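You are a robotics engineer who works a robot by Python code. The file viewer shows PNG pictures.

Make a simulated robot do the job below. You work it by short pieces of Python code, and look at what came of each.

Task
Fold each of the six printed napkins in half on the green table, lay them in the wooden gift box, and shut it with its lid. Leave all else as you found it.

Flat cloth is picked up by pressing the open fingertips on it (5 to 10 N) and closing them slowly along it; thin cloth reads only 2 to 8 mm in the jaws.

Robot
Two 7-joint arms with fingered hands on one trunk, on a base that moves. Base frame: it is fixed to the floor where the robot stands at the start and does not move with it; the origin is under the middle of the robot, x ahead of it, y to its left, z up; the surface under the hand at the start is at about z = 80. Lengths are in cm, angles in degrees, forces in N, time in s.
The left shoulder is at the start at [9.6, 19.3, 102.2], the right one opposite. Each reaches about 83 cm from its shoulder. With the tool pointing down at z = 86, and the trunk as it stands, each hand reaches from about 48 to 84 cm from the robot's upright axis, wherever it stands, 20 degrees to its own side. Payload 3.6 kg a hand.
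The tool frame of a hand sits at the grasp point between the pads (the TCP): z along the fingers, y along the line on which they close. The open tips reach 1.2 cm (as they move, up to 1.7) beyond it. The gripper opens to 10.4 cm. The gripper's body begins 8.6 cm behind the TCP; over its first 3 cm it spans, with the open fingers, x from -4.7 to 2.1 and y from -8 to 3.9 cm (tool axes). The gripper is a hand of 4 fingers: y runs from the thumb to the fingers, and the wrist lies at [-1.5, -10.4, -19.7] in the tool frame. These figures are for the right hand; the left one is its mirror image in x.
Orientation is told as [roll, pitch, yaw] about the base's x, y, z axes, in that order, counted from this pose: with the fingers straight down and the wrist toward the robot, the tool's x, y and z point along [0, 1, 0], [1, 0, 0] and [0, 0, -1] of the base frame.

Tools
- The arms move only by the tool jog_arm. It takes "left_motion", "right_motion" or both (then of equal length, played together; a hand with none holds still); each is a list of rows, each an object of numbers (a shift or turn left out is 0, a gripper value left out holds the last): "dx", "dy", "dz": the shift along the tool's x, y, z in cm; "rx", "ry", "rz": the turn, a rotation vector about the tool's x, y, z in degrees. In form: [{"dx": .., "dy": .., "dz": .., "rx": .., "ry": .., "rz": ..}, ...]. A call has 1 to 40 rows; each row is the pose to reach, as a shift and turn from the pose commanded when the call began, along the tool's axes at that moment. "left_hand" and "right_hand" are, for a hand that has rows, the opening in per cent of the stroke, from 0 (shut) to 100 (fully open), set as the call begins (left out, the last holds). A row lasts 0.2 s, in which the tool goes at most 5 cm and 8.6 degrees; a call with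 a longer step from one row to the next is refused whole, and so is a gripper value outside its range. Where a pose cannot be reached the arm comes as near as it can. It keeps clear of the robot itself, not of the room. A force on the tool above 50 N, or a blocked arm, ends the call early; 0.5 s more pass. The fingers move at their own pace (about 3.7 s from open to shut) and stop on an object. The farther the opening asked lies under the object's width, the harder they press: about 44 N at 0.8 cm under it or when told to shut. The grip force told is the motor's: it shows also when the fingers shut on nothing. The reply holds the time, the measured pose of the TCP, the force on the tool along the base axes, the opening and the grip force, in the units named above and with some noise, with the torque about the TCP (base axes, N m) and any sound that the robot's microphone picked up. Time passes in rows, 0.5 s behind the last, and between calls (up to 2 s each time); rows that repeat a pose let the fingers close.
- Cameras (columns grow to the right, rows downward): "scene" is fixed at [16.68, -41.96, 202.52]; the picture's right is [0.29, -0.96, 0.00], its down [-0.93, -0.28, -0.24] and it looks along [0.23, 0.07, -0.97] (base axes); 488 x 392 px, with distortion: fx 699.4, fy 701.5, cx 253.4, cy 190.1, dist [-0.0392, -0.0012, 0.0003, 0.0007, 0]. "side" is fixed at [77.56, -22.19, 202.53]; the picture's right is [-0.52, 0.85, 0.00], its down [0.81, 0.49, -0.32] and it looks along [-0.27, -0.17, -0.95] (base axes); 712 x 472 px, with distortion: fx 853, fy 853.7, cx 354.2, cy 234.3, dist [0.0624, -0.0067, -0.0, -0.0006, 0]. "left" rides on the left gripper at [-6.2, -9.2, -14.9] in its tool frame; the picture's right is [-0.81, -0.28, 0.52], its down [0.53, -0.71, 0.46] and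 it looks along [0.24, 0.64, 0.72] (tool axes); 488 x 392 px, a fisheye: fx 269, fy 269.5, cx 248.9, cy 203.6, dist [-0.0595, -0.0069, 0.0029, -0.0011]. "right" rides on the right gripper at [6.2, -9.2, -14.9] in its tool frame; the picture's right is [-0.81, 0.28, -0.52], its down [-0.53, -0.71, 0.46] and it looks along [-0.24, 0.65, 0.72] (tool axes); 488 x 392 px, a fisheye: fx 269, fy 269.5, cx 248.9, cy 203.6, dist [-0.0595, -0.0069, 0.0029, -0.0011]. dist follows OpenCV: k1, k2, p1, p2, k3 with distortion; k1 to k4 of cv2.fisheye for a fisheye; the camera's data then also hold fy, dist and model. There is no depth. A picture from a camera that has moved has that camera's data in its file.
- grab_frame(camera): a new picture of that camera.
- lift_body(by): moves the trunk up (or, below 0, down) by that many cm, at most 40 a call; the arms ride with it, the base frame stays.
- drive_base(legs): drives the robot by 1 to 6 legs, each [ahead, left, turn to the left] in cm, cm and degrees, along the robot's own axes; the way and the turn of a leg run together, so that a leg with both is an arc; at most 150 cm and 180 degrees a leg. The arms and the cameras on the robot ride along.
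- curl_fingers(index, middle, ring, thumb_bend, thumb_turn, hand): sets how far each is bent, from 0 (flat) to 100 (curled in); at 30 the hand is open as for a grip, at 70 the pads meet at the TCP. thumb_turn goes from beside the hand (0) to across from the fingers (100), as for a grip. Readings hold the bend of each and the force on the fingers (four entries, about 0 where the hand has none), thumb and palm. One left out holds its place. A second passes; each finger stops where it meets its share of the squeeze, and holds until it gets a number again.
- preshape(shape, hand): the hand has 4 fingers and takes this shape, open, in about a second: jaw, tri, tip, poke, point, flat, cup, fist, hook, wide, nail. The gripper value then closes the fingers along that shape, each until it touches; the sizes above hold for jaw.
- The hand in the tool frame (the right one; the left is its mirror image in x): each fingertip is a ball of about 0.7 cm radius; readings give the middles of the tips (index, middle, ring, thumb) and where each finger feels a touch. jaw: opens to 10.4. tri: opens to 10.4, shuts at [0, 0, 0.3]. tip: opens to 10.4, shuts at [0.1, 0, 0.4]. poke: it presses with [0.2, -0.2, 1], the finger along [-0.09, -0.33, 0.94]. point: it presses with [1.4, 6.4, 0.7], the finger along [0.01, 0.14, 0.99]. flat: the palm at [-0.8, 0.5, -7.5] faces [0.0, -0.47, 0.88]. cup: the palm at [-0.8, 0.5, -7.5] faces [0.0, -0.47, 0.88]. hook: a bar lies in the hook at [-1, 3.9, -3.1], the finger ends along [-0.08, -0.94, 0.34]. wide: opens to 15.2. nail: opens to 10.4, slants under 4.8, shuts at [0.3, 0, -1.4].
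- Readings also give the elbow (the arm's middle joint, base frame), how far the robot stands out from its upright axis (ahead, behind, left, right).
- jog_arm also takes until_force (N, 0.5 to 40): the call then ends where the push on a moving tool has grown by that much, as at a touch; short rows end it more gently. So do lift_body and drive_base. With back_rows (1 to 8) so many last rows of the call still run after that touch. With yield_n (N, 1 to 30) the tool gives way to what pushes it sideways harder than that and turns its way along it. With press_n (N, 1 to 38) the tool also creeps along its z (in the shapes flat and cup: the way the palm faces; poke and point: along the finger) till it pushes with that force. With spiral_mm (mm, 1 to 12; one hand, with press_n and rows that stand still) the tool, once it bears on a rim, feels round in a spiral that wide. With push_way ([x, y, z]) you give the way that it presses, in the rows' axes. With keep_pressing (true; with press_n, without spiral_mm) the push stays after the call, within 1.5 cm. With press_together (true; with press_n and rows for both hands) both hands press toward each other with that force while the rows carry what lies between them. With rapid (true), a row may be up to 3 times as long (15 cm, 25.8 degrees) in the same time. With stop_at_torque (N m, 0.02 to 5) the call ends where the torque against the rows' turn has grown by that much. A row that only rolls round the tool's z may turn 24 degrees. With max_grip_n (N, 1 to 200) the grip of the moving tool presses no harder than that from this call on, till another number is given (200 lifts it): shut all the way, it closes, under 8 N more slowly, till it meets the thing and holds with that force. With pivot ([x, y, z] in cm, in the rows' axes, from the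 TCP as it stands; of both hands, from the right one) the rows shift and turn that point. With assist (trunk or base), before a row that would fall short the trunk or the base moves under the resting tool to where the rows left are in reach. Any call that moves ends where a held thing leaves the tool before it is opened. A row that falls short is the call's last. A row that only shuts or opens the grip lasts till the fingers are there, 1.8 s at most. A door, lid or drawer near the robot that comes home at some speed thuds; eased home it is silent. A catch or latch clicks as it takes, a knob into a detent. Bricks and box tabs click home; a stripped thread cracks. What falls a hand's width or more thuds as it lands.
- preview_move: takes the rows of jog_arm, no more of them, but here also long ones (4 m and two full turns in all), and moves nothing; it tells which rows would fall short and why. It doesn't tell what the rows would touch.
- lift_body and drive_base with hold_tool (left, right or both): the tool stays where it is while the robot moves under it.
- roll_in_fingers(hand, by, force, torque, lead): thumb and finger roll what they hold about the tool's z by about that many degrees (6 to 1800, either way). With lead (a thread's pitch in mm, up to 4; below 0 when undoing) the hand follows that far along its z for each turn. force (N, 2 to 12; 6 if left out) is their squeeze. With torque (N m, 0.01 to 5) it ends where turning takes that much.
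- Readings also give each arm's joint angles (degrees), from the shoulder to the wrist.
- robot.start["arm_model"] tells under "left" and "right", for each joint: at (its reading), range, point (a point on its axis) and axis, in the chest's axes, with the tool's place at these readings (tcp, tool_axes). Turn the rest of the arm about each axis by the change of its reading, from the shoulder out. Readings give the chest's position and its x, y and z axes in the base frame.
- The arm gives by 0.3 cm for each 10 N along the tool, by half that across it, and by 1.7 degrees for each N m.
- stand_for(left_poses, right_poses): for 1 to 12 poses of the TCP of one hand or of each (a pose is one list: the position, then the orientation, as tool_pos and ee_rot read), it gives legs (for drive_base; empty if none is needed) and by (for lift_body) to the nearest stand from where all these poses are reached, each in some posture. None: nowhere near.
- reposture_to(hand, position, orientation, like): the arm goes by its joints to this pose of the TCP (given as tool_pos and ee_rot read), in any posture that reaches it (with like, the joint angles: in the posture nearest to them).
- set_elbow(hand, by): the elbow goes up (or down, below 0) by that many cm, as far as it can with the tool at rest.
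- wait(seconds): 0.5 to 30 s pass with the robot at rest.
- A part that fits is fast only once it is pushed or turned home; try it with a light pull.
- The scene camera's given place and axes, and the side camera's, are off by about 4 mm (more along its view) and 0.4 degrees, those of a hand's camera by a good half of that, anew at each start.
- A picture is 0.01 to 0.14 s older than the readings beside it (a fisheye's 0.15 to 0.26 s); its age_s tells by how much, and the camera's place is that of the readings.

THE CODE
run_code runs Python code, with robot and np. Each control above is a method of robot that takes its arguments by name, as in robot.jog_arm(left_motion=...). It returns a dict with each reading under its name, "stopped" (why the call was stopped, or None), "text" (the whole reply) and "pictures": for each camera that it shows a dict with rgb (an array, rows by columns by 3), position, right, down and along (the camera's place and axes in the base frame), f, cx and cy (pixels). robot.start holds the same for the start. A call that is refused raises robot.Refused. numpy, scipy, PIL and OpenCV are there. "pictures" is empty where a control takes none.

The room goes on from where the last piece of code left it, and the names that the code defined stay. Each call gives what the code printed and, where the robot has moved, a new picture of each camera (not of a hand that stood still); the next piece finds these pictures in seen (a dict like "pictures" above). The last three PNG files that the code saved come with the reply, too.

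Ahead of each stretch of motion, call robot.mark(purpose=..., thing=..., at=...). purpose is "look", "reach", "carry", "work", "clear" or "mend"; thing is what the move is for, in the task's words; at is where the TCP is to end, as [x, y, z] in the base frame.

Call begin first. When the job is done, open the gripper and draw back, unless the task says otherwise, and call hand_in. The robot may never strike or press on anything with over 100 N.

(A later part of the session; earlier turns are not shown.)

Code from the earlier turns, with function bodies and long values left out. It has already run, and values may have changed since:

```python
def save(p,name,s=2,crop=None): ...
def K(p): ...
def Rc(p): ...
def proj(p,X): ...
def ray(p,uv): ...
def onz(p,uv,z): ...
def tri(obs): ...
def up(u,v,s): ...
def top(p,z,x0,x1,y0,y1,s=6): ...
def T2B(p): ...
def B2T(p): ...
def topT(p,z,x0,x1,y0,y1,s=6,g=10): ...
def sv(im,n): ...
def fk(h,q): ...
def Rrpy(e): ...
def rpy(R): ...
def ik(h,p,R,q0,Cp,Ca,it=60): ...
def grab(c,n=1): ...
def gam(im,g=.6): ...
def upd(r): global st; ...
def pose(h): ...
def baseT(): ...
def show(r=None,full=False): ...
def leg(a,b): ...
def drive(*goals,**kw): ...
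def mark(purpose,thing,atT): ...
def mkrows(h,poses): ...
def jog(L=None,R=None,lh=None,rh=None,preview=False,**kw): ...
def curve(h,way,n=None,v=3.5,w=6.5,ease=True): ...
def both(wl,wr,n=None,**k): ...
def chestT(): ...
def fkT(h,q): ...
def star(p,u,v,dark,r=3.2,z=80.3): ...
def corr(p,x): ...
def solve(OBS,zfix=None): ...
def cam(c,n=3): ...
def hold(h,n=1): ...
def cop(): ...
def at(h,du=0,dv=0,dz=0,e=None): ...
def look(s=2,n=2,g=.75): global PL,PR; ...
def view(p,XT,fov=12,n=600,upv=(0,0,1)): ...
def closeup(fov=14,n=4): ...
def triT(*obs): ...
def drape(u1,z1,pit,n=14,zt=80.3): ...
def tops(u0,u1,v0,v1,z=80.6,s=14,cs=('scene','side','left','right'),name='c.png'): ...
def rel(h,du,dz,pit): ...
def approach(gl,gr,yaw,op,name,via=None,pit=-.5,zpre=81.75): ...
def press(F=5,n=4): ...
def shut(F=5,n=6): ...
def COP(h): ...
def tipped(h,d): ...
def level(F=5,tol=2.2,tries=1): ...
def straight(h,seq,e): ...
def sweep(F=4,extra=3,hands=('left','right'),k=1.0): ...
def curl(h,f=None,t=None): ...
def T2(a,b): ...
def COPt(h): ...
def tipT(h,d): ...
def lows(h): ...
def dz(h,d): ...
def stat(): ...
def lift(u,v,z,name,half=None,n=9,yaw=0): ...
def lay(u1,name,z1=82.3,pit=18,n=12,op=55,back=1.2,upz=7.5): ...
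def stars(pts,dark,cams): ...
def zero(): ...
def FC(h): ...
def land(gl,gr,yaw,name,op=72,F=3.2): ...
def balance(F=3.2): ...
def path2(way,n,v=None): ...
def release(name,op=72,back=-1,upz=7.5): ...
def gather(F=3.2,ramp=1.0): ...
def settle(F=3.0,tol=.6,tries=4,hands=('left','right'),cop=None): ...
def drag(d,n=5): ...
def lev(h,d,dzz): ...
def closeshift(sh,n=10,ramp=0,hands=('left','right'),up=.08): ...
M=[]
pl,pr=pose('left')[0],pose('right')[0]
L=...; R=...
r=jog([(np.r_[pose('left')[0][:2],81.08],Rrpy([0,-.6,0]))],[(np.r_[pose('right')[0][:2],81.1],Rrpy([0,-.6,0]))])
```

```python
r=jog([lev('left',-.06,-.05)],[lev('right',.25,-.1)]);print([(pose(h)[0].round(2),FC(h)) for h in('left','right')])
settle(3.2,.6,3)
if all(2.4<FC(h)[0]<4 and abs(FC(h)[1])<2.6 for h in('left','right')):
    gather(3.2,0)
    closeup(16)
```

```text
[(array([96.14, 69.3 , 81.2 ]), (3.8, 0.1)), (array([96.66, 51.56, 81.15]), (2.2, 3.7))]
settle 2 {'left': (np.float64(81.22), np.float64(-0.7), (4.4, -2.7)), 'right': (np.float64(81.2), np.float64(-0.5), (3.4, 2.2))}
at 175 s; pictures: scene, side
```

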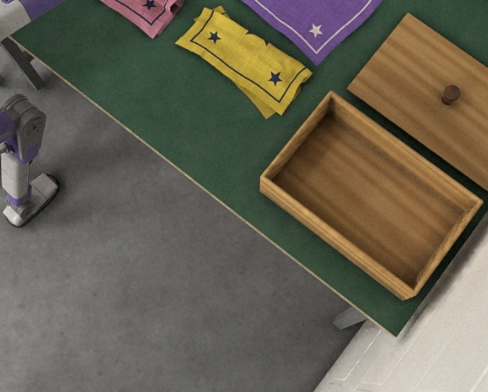

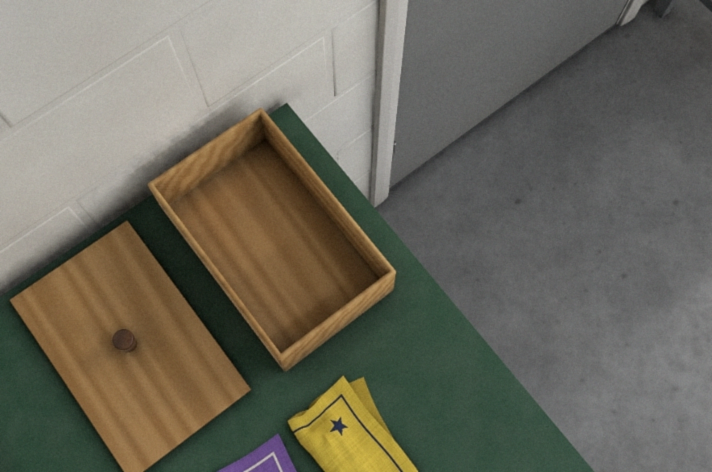

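```python
gather(3.2,0)
closeup(16)
```

```text
None [[[-0.57, 1.06, 0.41], [1.12, 2.27, 0.39], [2.72, 0.95, 0.0], [-0.03, -2.56, 0.32]], [[0.59, 0.86, 0.39], [-1.12, 2.1, 0.53], [-2.79, 0.81, 0.15], [0.05, -2.71, 0.32]]] [(2.5, 0.9), (2.9, -0.9)]
None [[[-0.75, 0.1, 0.42], [1.07, 0.24, 0.42], [2.65, 0.03, 0.06], [-0.08, -1.32, 0.3]], [[0.65, 0.2, 0.36], [-0.98, 0.06, 0.32], [-2.83, 0.0, -0.02], [-0.07, -1.35, 0.2]]] [(0.0, 9.6), (0.23, 9.5)]
at 179 s; pictures: scene, right, left, side, a.png, b.png
```

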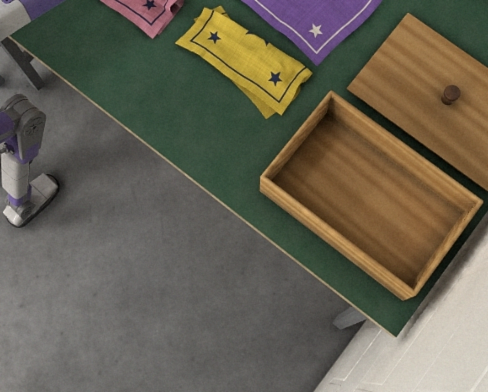

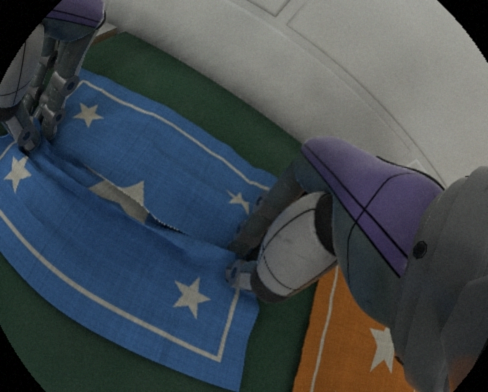

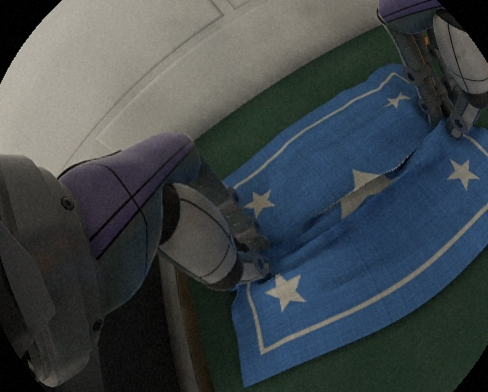

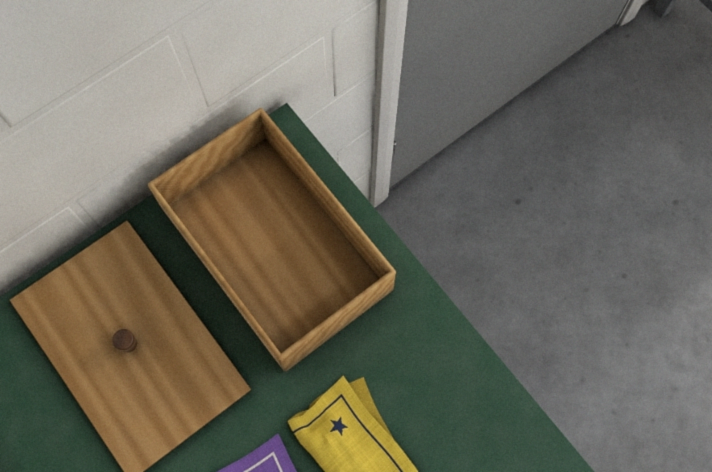

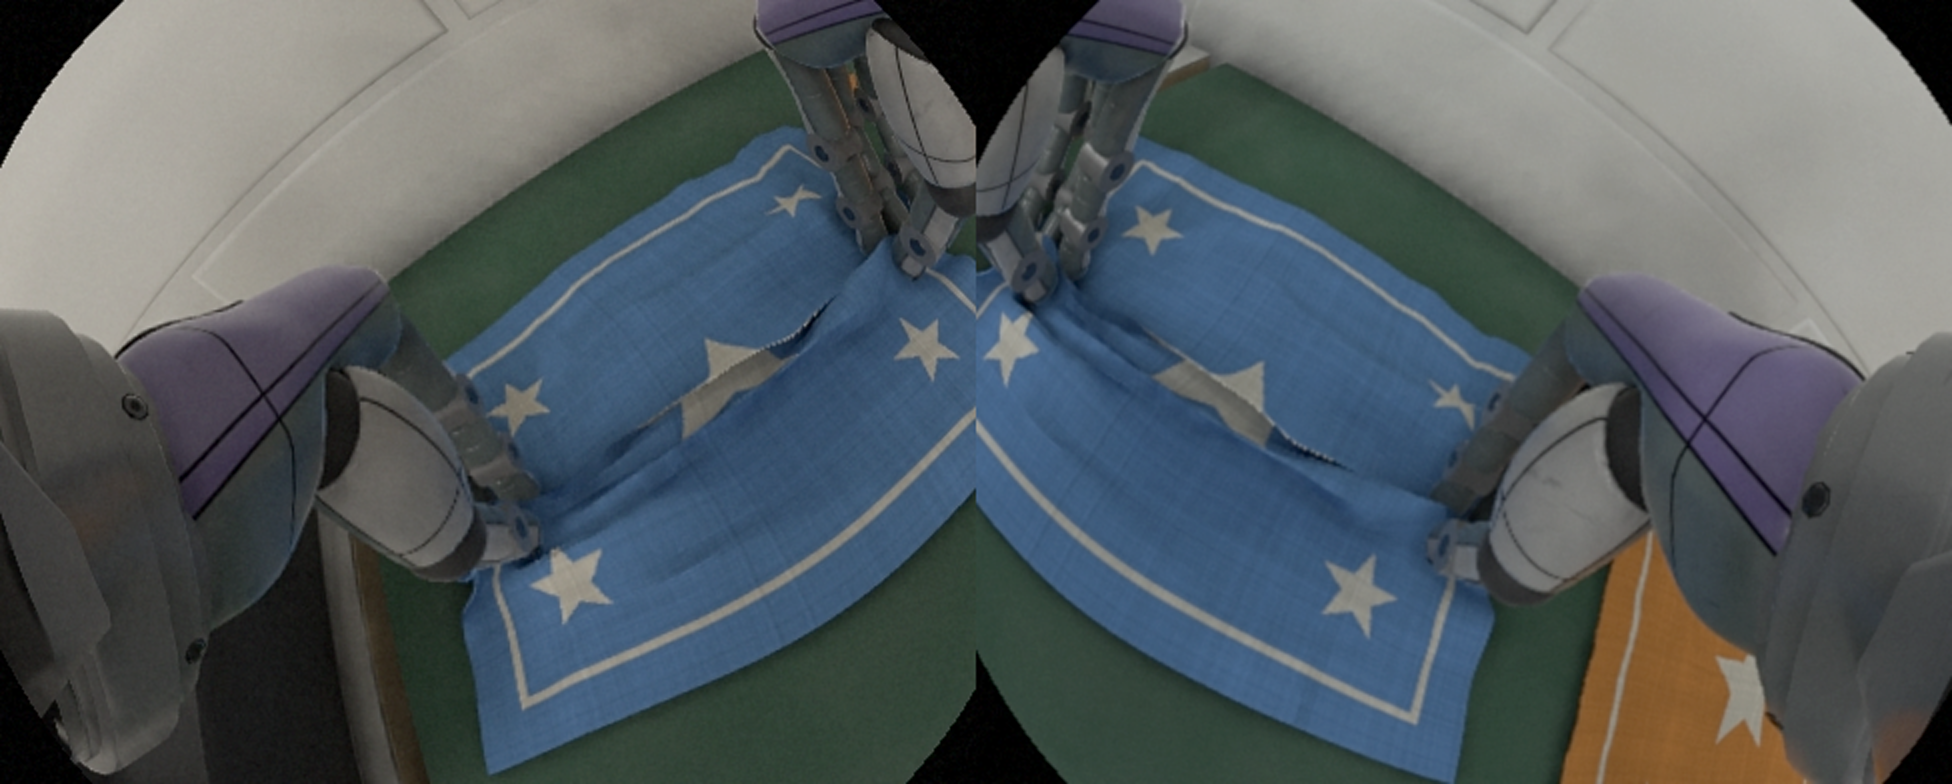

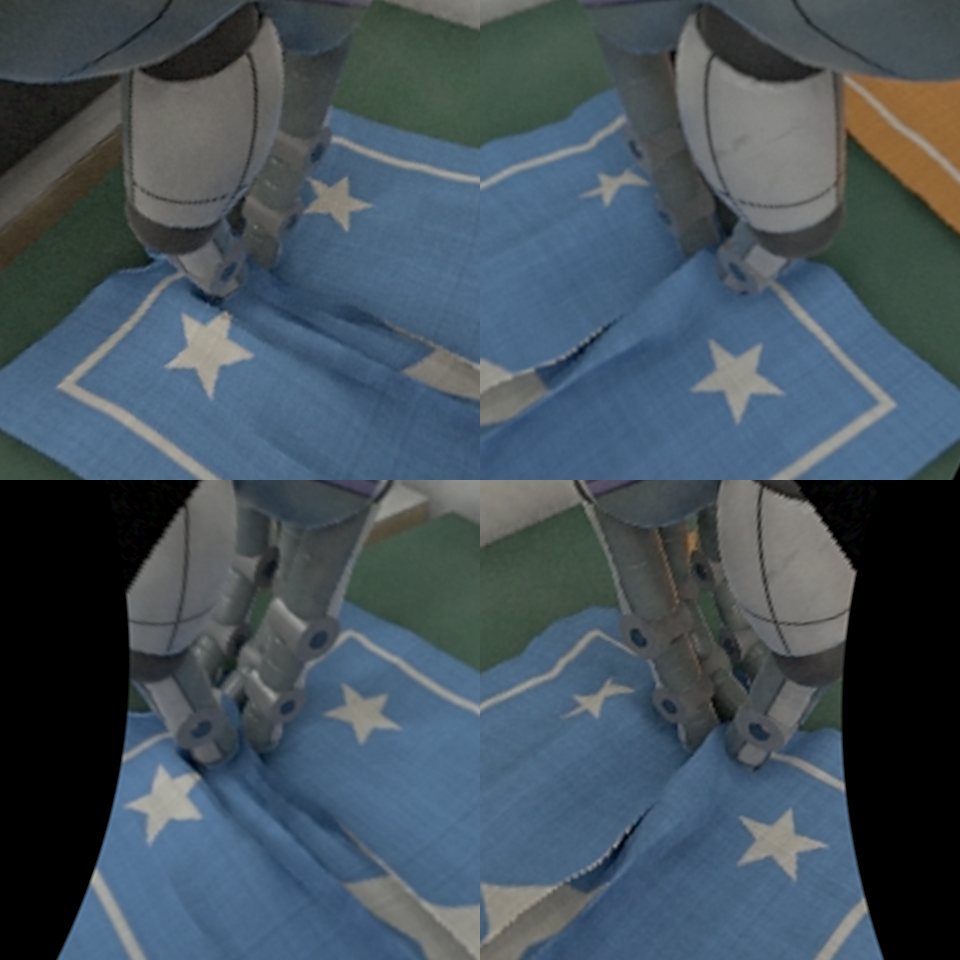

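```python
mark('work','blue napkin',[86,60.4,93])
L,R=both([[96.0,69.3,83.3,0,-.5,0],[93,69.4,90,0,0,0],[86,69.5,93,0,0,0]],[[96.5,51.55,83.3,0,-.5,0],[93,51.45,90,0,0,0],[86,51.35,93,0,0,0]],n=11)
r=jog(L,R);print(r['stopped']);stat();look(n=4)
sv(gam(np.hstack([view(PL,[86,56,87],30,700),view(PR,[86,65,87],30,700)]),.65),'b.png')
```

```text
None
   left [86.02 69.43 92.96] [-0.2  0.   0.3] F [-0.1 -1.7 -0.5] cop 3.1 lows [91.84 91.86 92.19 91.92] ff [0.0, 0.0, 0.0, 0.0, 0.0, 0.0]
   right [86.02 51.38 92.85] [-0.3 -0.2 -0.3] F [0.4 2.3 0.4] cop -3.3 lows [91.75 91.68 92.18 91.93] ff [0.0, 0.0, 0.0, 0.0, 0.0, 0.0]
at 182 s; pictures: scene, right, left, side, a.png, b.png
```

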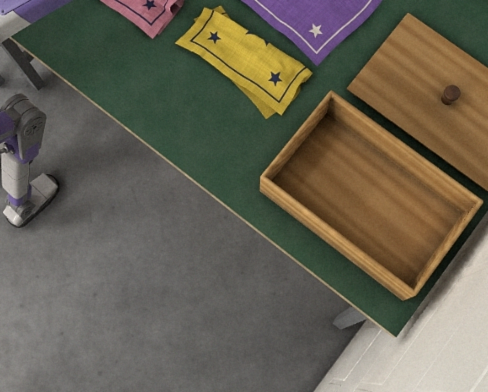

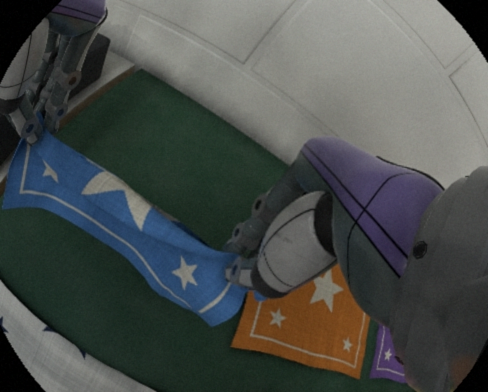

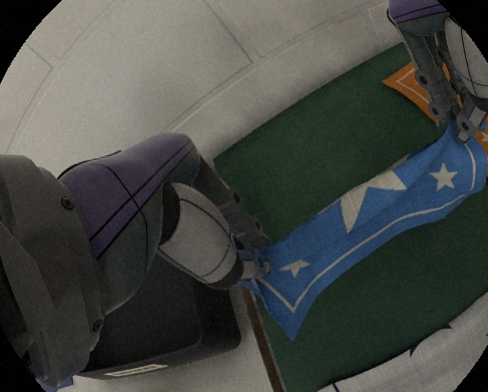

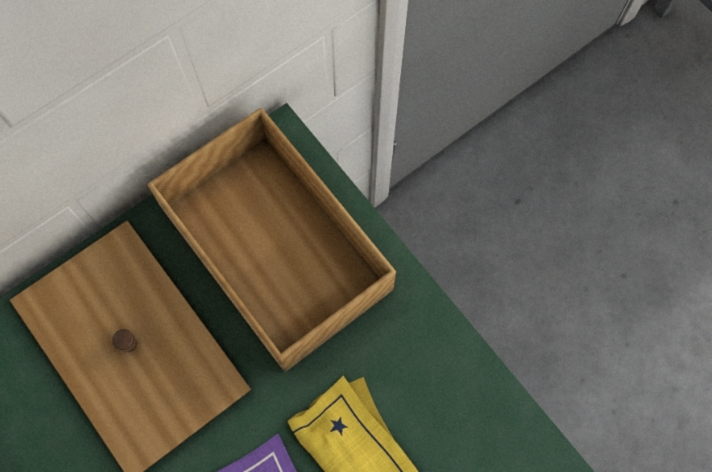

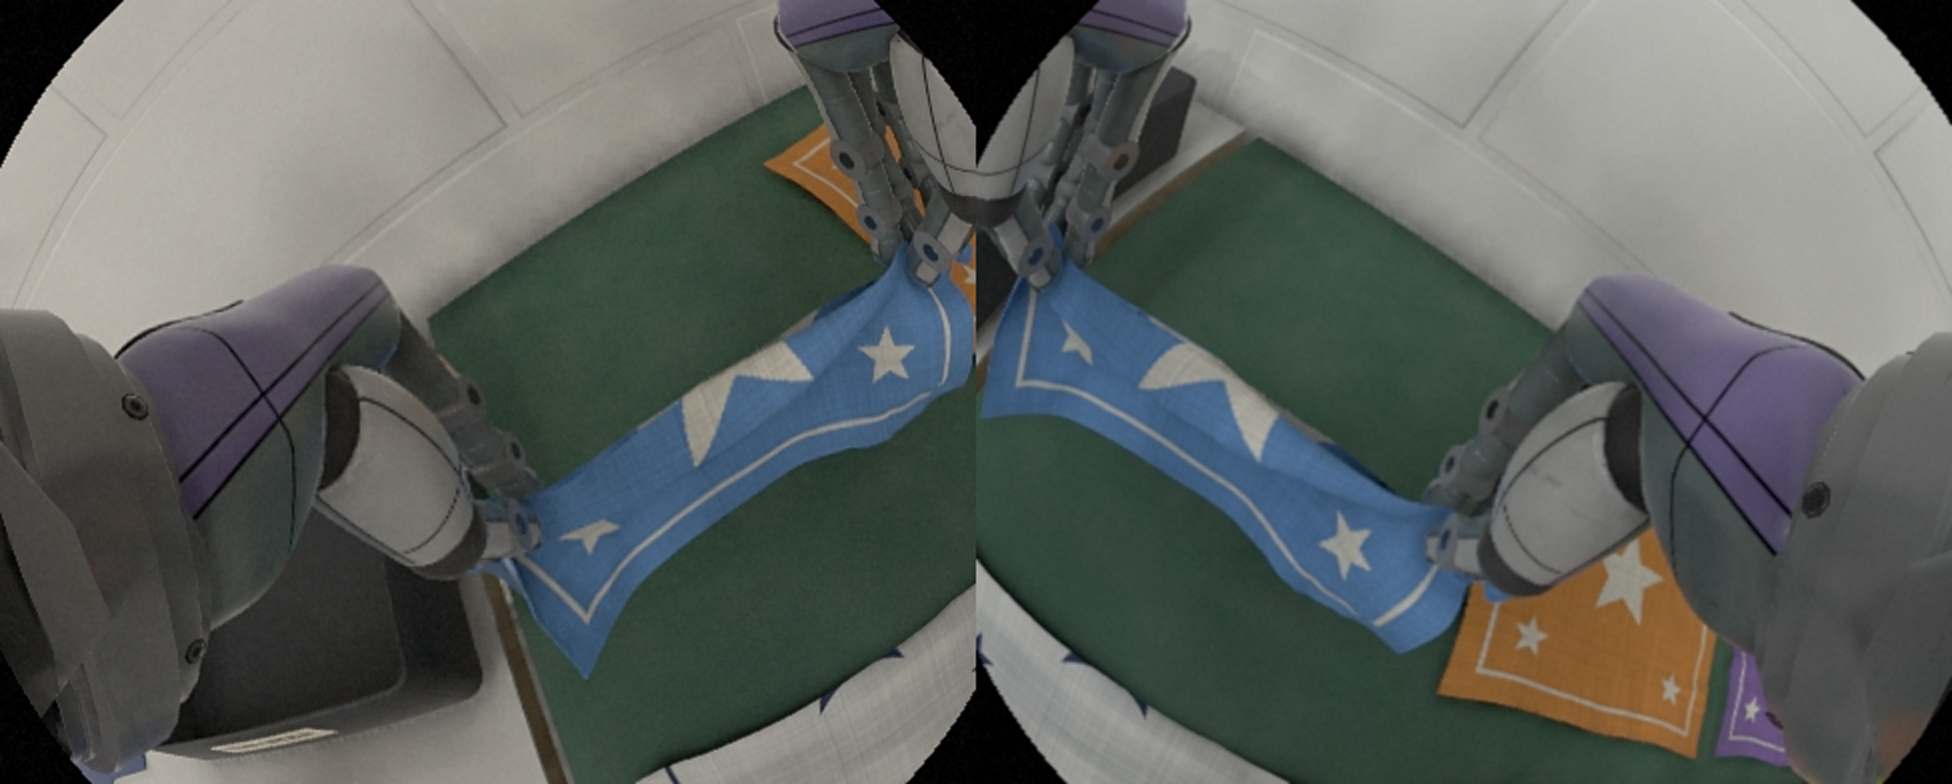

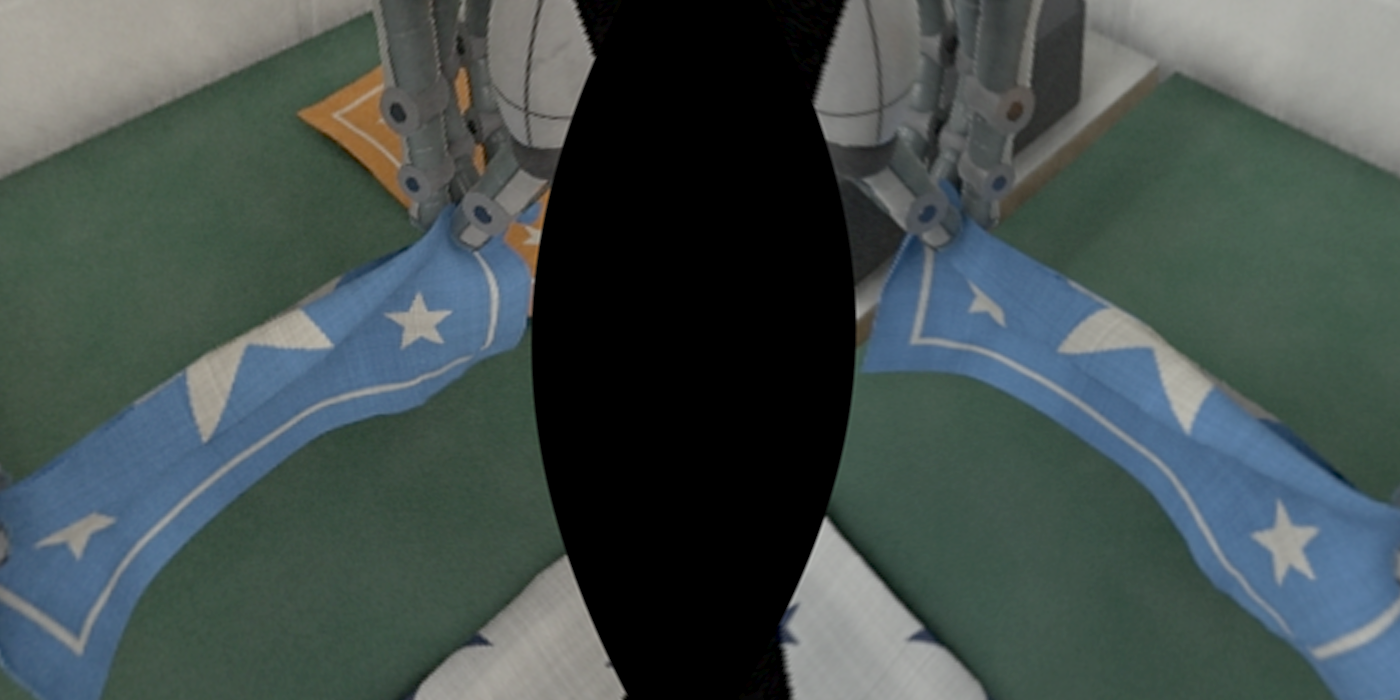

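```python
for nm,a,b in [('L corner',(587,679),(981,416)),('L line corner',(587,621),(1019,384)),('L star',(590,535),(1075,343)),('R star',(886,354),(1346,546)),('R line corner',(938,391),(1374,626)),('big L low',(696,465),(1139,387)),('big R low',(812,379),(1260,458)),('notch',(736,375),(1212,385))]:
    print(nm,T2(a,b))
```

```text
L corner (array([80.4, 71.5, 85.4]), [array([-0.1, -0.2]), array([-0.1,  0.2])])
L line corner (array([82.8, 70.3, 86.1]), [array([-0.2, -0.4]), array([-0.2,  0.4])])
L star (array([85.5, 68.2, 88.1]), [array([0.2, 0.2]), array([ 0.1, -0.3])])
R star (array([84.4, 53.9, 89.3]), [array([0.1, 0.1]), array([ 0.1, -0.1])])
R line corner (array([83.4, 50. , 83.9]), [array([-0.6, -0.9]), array([-0.4,  1.1])])
big L low (array([84.1, 63.1, 91.8]), [array([-0.1, -0.1]), array([-0.1,  0.2])])
big R low (array([84.2, 58.2, 92.2]), [array([-0.7, -1.1]), array([-0.6,  1.3])])
notch (array([84.8, 60.6, 93.8]), [array([1.1, 1.4]), array([ 0.8, -1.6])])
at 182 s; pictures: none, as the robot has not moved
```

```python
L,R=path2([[89.5,91.6,2],[94.5,88,7],[99.5,84.6,13],[103,82.3,18]],16)
print(jog(L,R,preview=True)['text'])
L2,R2=path2([[95,88,0],[106,81.5,0]],16)
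print(jog(L2,R2,preview=True)['text'])
```

```text
left hand would fall short: row 15, 16 (row 15: the arm is stretched; short by 0.4 cm and 0.0 degrees; the last pose is in reach with the trunk moved by -10.0 cm; with assist the robot looks for a place from which the rows are in reach)
right hand would fall short: row 14, 15, 16 (row 14: the arm is stretched; short by 0.4 cm and 0.0 degrees; no clear posture reaches the last pose from here; it does with the base 10.0 cm ahead and 0.0 to the left; it does with the tool turned by [11.0, -27.0, -7.0] degrees about the base axes; with assist the robot looks for a place from which the rows are in reach)
left fingertips at the last pose, as now bent (base frame): [[120.7, 27.3, 81.9], [121.5, 28.9, 81.8], [122.0, 30.5, 82.3], [119.8, 28.3, 82.4]]
right fingertips at the last pose, as now bent (base frame): [[114.8, 11.8, 81.9], [114.0, 10.2, 81.9], [113.6, 8.5, 82.3], [113.3, 11.6, 82.4]]
every row is in reach
left fingertips at the last pose, as now bent (base frame): [[123.6, 26.2, 81.1], [124.4, 27.8, 81.1], [124.8, 29.4, 81.5], [122.7, 27.2, 81.2]]
right fingertips at the last pose, as now bent (base frame): [[117.7, 10.7, 81.1], [117.0, 9.1, 81.1], [116.4, 7.5, 81.5], [116.1, 10.6, 81.2]]
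at 183 s; pictures: scene, side
```

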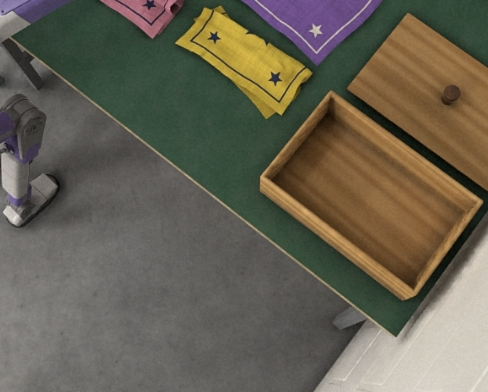

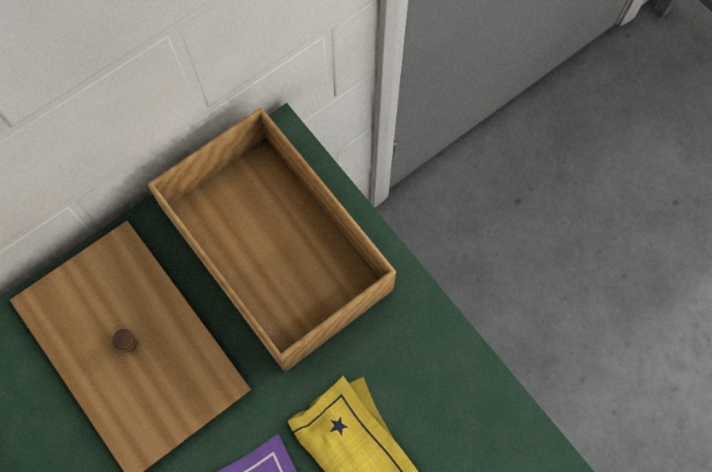

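```python
L,R=path2([[89,91.6,1],[93.5,88,4],[98,84.6,8],[101,82.1,12]],15)
t=jog(L,R,preview=True)['text'];print(t[:200])
if t.startswith('every'):
    mark('work','blue napkin',[101,60.4,82.1])
    r=jog(L,R);print(r['stopped']);stat();look(n=4)
    sv(gam(np.hstack([topT(p,80.6,80,110,44,77,24,5) for p in(PL,PR)]),.75),'c.png')
```

```text
every row is in reach
left fingertips at the last pose, as now bent (base frame): [[118.9, 28.0, 81.7], [119.7, 29.7, 81.7], [120.1, 31.2, 82.1], [118.0, 29.0, 82.0]]
right fingertips at the last pose
None
   left [100.92  69.44  82.11] [ 0.1 12.  -0.3] F [-0.3 -1.   0. ] cop 1.8 lows [80.98 80.98 81.35 81.33] ff [0.1, 0.0, 0.0, 0.0, 0.1, 0.0]
   right [100.91  51.48  82.1 ] [ 0.1 12.4  0.2] F [-0.3  1.9 -0.5] cop 3.2 lows [80.98 80.93 81.41 81.47] ff [0.0, 0.1, 0.1, 0.1, 0.1, 0.0]
at 187 s; pictures: scene, right, left, side, a.png, c.png
```

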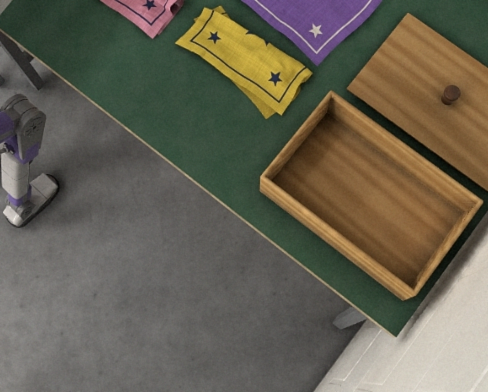

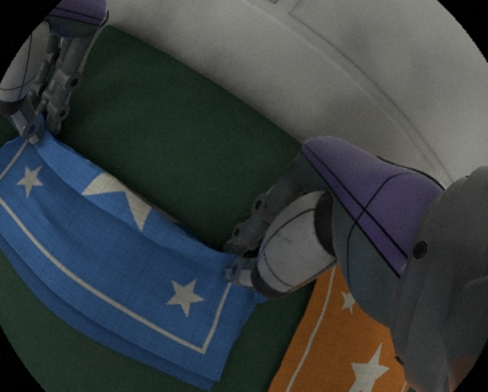

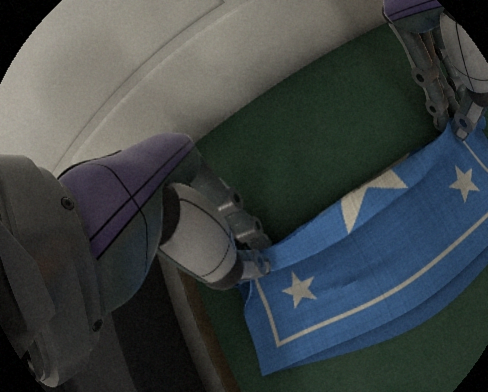

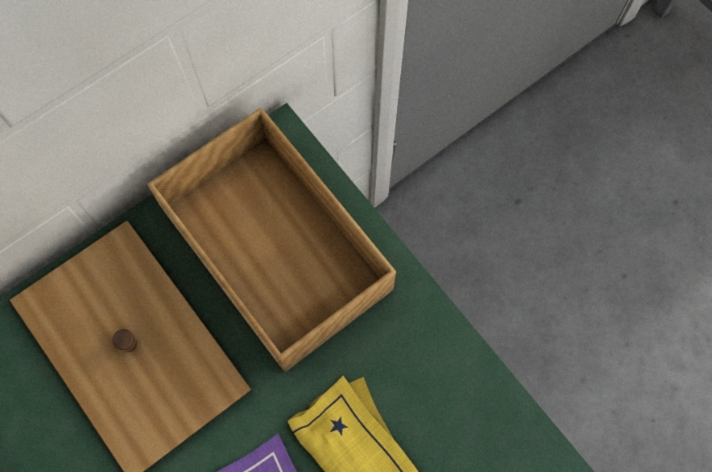

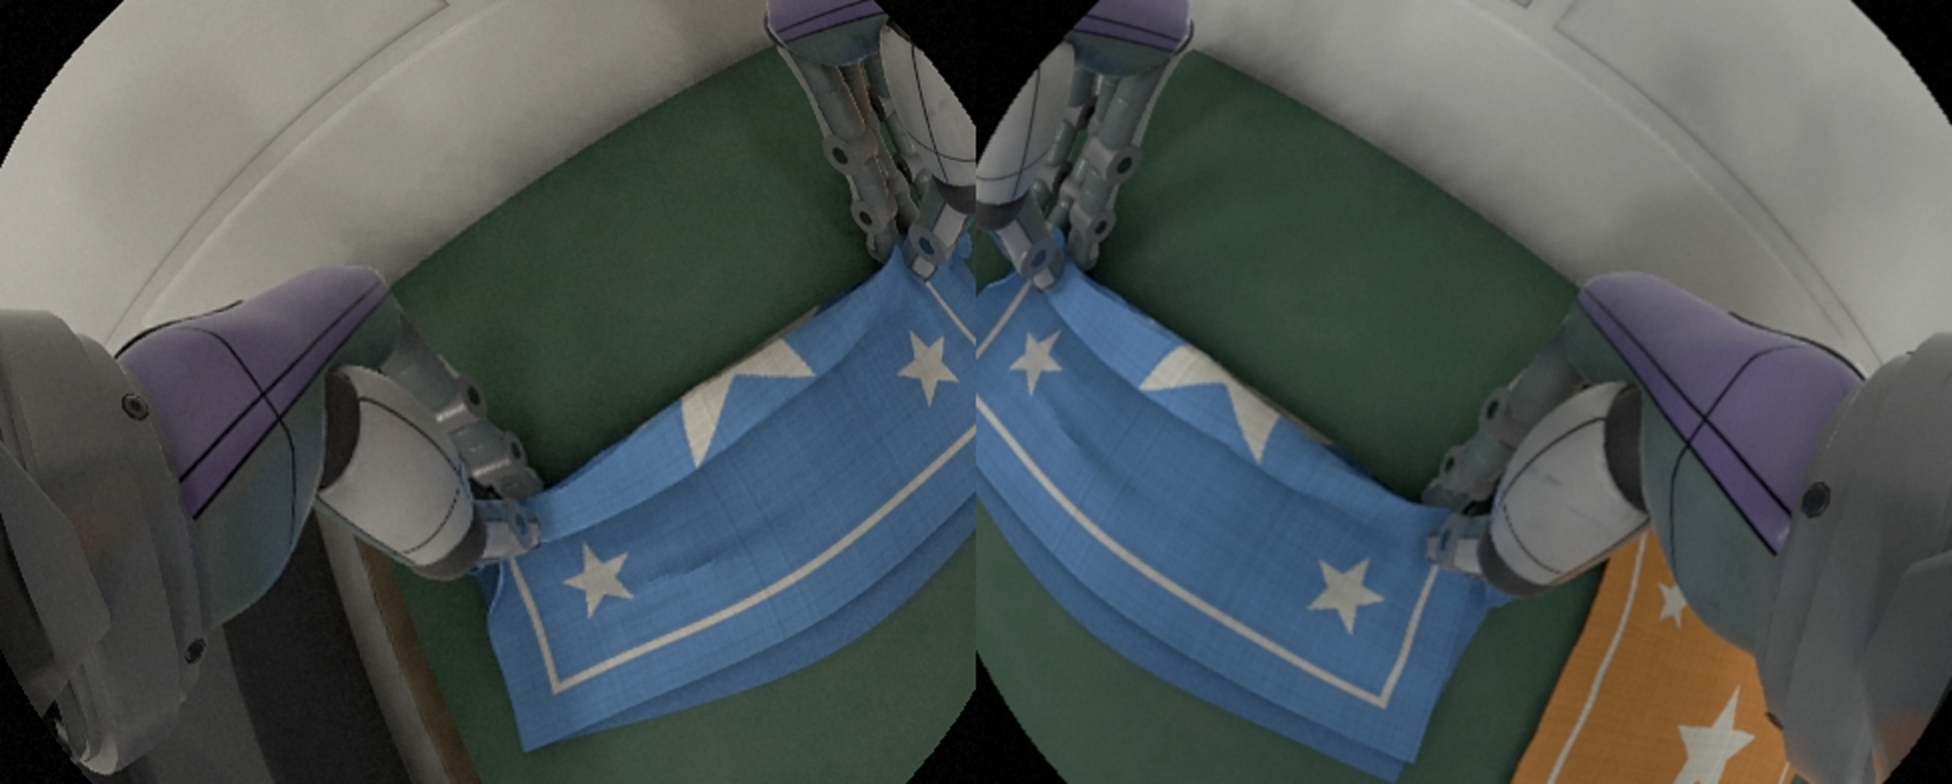

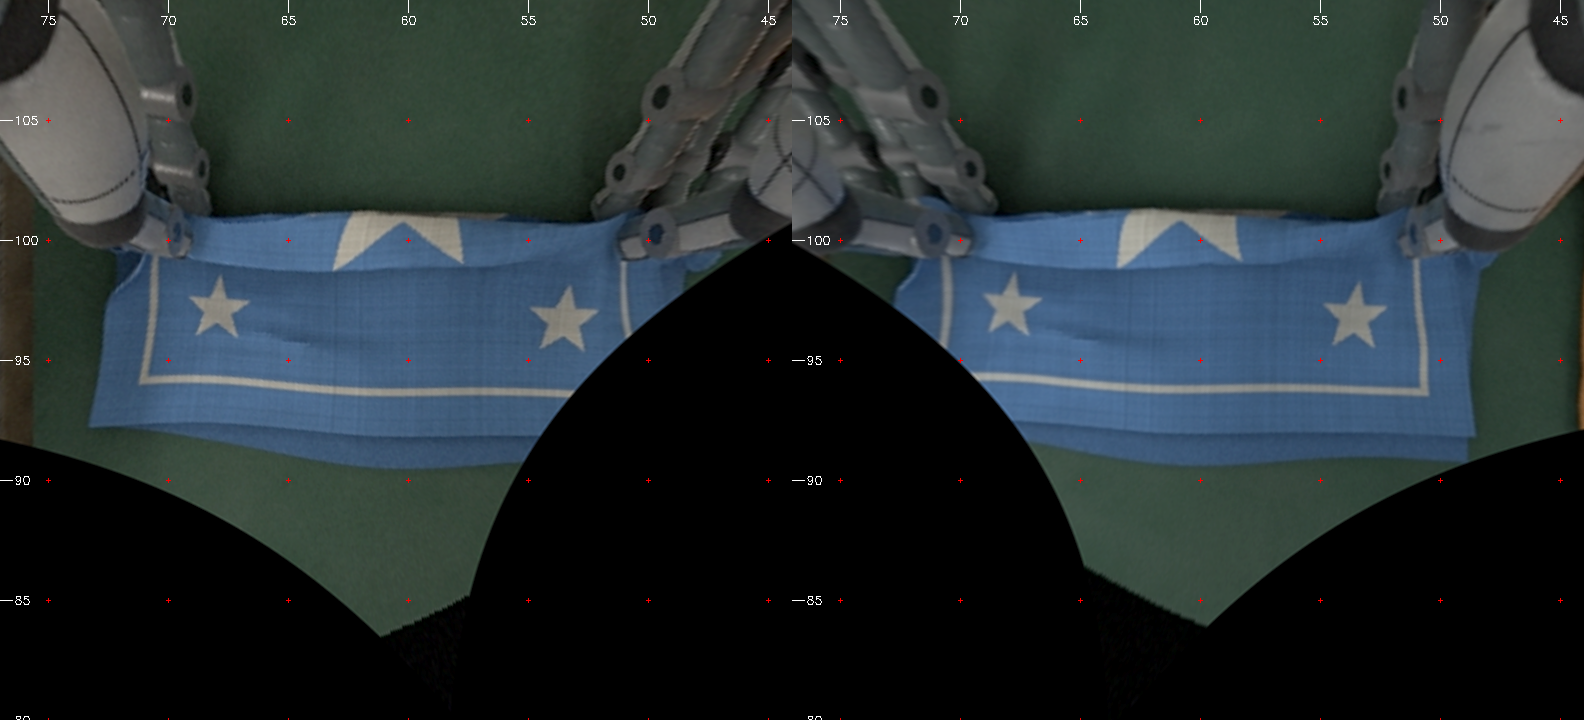

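```python
def release2(name,op=72,back=-3,upz=7.0,p0=12,fw=1.5):
    v=(pose('left')[0][1]+pose('right')[0][1])/2;p=pose('left')[0]
    mark('clear',name,[p[0]+back,v,p[2]+upz])
    seq=[(.05,0,1),(.2,.05,.9),(.45,.15,.7),(.7,.3,.5),(.9,.6,.3),(1,1.4,.15),(1,3,0)]
    seq=[(a*fw,b,c*p0) for a,b,c in seq]+[(fw*.7+back*.3,upz*.72,0),(fw*.25+back*.75,upz*.93,0),(back,upz,0)]
    return jog([rel('left',*s) for s in seq],[rel('right',*s) for s in seq],lh=op,rh=op,max_grip_n=10)
r=release2('blue napkin',back=-4.5);print(r['stopped']);stat();look(n=4)
sv(gam(np.hstack([topT(p,80.6,80,112,40,77,22,5) for p in(PL,PR)]),.75),'c.png')
```

```text
None
   left [96.41 69.47 89.07] [ 0.1 -0.2  0.2] F [ 0.1  0.3 -0.3] cop 0.2 lows [87.91 88.04 88.42 88.1 ] ff [0.0, 0.0, 0.1, 0.1, 0.0, 0.1]
   right [96.46 51.44 89.07] [ 0.  -0.4  0. ] F [ 0.4  0.4 -0.1] cop -2.6 lows [88.01 87.95 88.41 88.04] ff [0.1, 0.0, 0.0, 0.0, 0.0, 0.0]
at 189 s; pictures: scene, right, left, side, a.png, c.png
```

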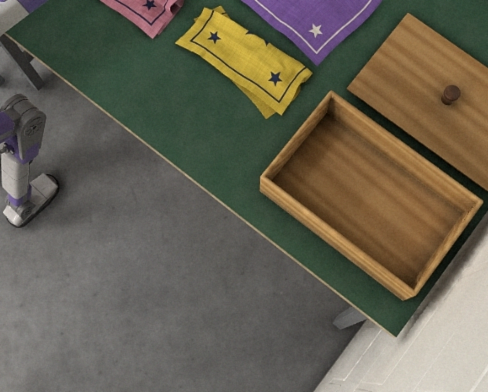

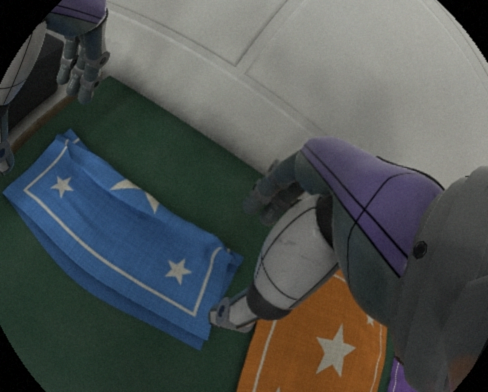

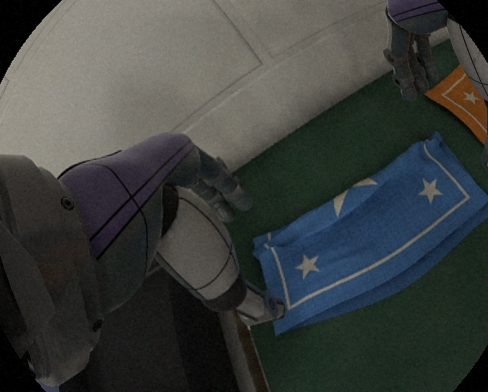

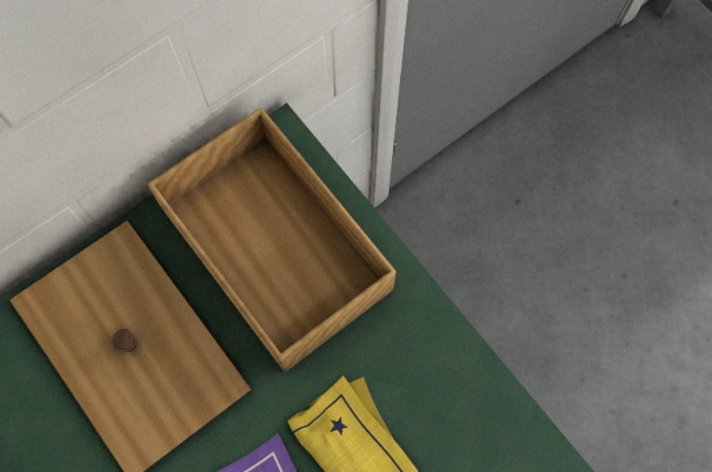

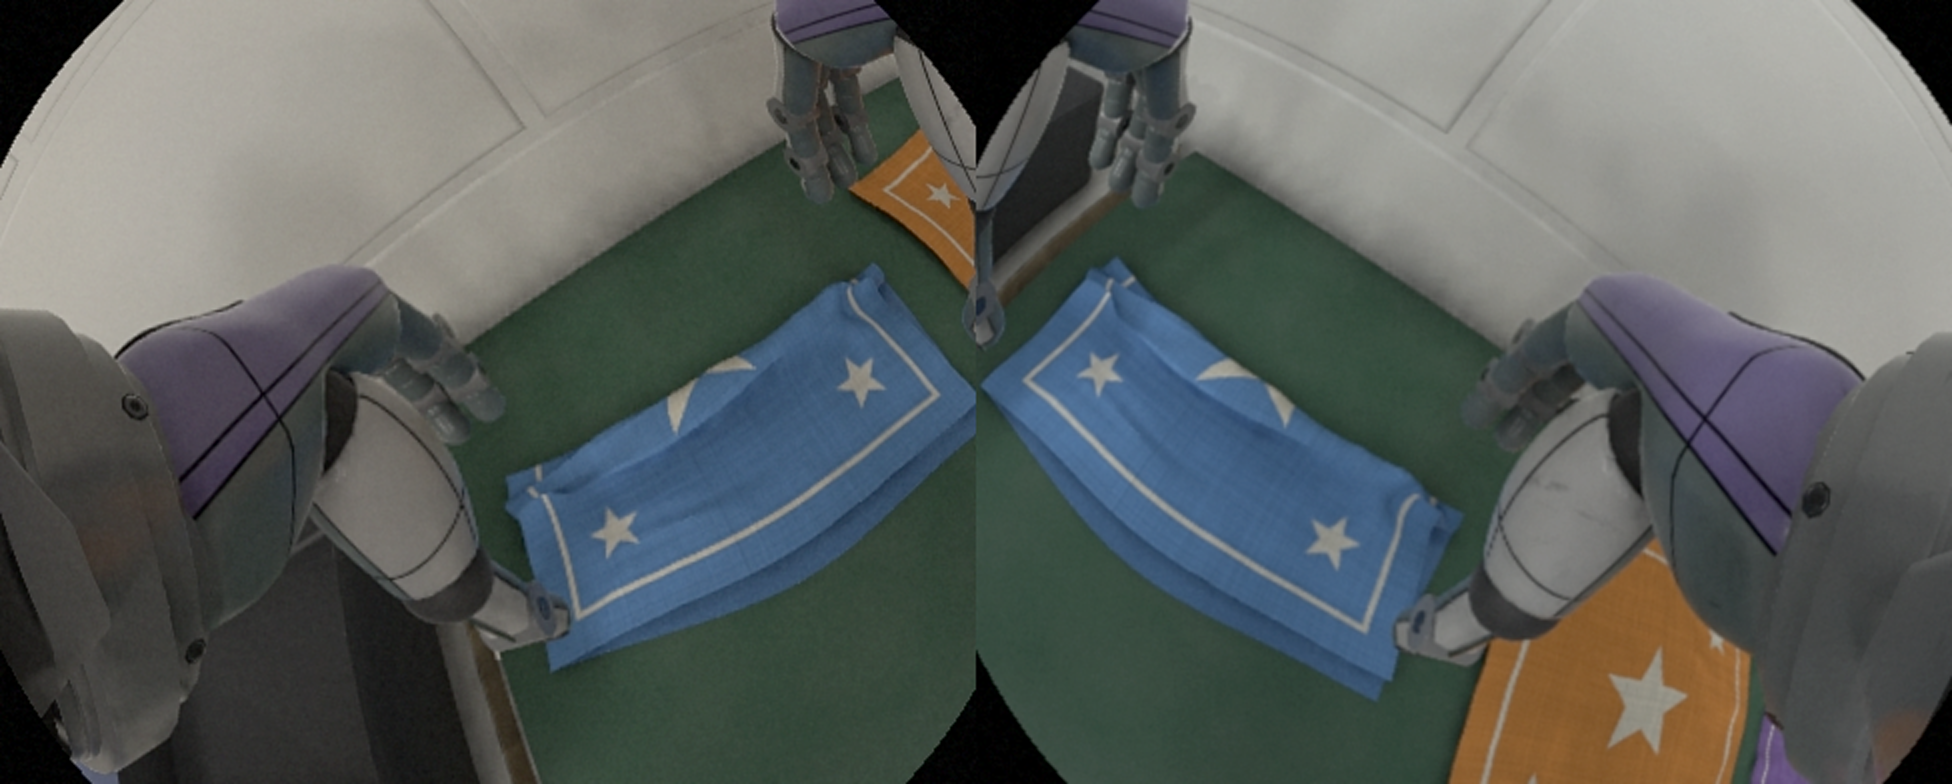

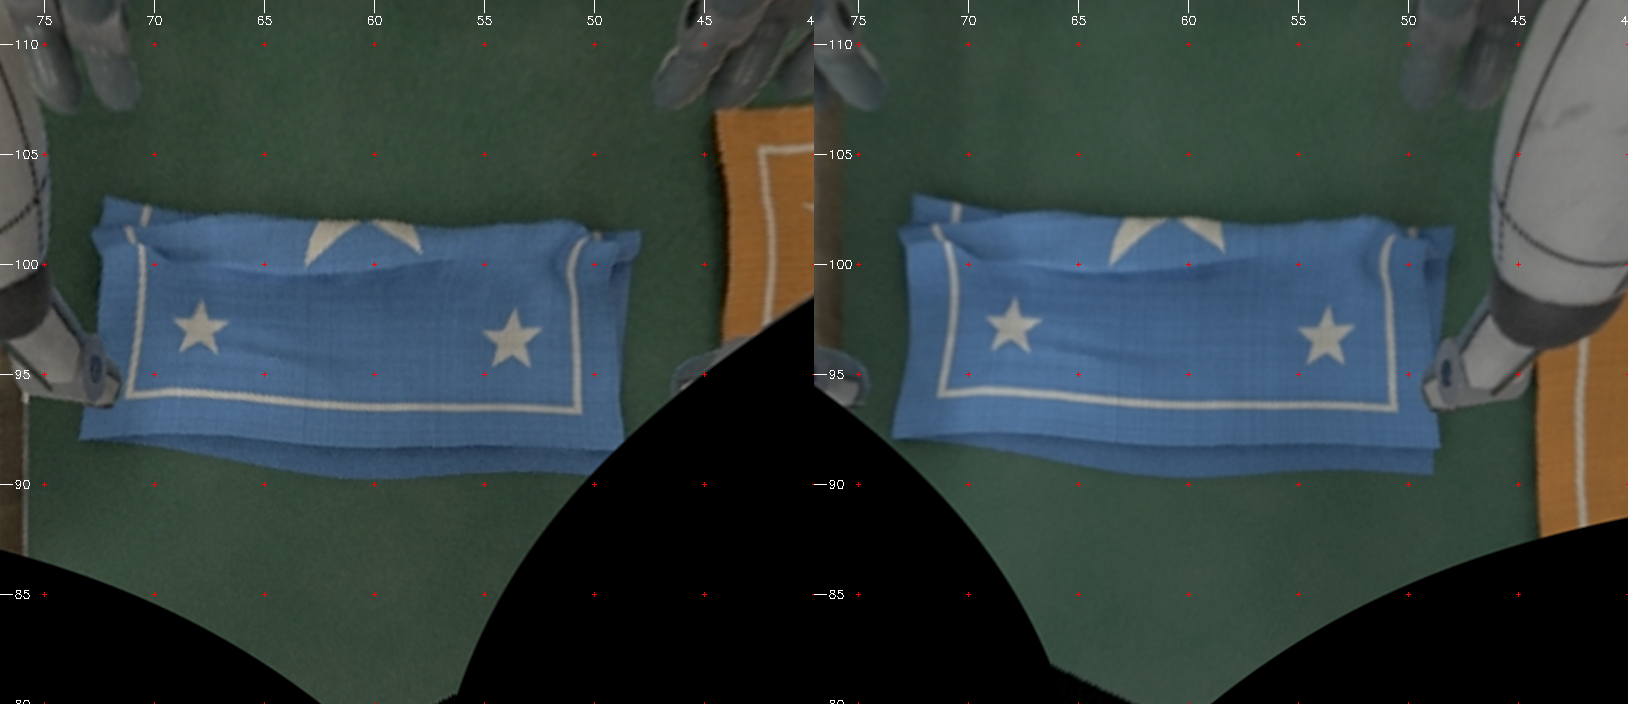

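```python
for nm,a,b in [('line kink L',(529,489),(1111,283)),('line kink R',(852,283),(1420,496)),('star L low',(674,434),(1196,379)),('star R low',(755,368),(1288,426)),('corner top L',(507,510),(1092,270)),('corner bot L',(508,476),(1117,258)),('corner R',(876,263),(1462,516))]:
    print(nm,T2(a,b))
mark('reach','orange napkin',[96.4,31.4,89])
r=drive([28.2,28.3,0]);print(r['stopped'],baseT().round(1));stat()
look(n=4)
print(stars([(102.35,38.8),(102.3,24.2),(87.8,38.9),(87.85,24.4)],False,[PL,PR]))
sv(gam(np.hstack([topT(p,80.4,78,112,12,50,22,5) for p in(PL,PR)]),.75),'c.png')
```

```text
line kink L (array([101.3,  71.1,  81. ]), [array([0.1, 0.1]), array([ 0.1, -0.1])])
line kink R (array([100.2,  51.1,  82.4]), [array([-0.2, -0.3]), array([-0.1,  0.3])])
star L low (array([99.3, 63.2, 81.8]), [array([-0.3, -0.4]), array([-0.2,  0.4])])
star R low (array([99.8, 58.2, 82. ]), [array([-0.6, -0.9]), array([-0.5,  0.9])])
corner top L (array([101.1,  72.7,  80.9]), [array([-0.7, -1.1]), array([-0.6,  1.1])])
corner bot L (array([102.5,  71.8,  81.5]), [array([-0.2, -0.3]), array([-0.2,  0.3])])
corner R (array([101. ,  48.2,  81.3]), [array([-0.5, -0.6]), array([-0.3,  0.7])])
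None [27.7 27.8 -0.1]
   left [96.35 40.57 89.06] [ 0.1 -0.1  0.3] F [ 0.1 -0.1  0.2] cop -1.9 lows [87.9  88.02 88.4  88.1 ] ff [0.0, 0.1, 0.0, 0.1, 0.0, 0.0]
   right [96.35 22.57 89.1 ] [ 0.  -0.3  0.2] F [-0.   0.1  0.2] cop -0.8 lows [88.03 87.97 88.43 88.08] ff [0.0, 0.0, 0.0, 0.1, 0.0, 0.0]
[array([102.59,  38.89]), array([102.69,  24.24]), array([87.88, 39.12]), array([88.05, 24.43])]
at 193 s; pictures: scene, right, left, side, a.png, c.png
```

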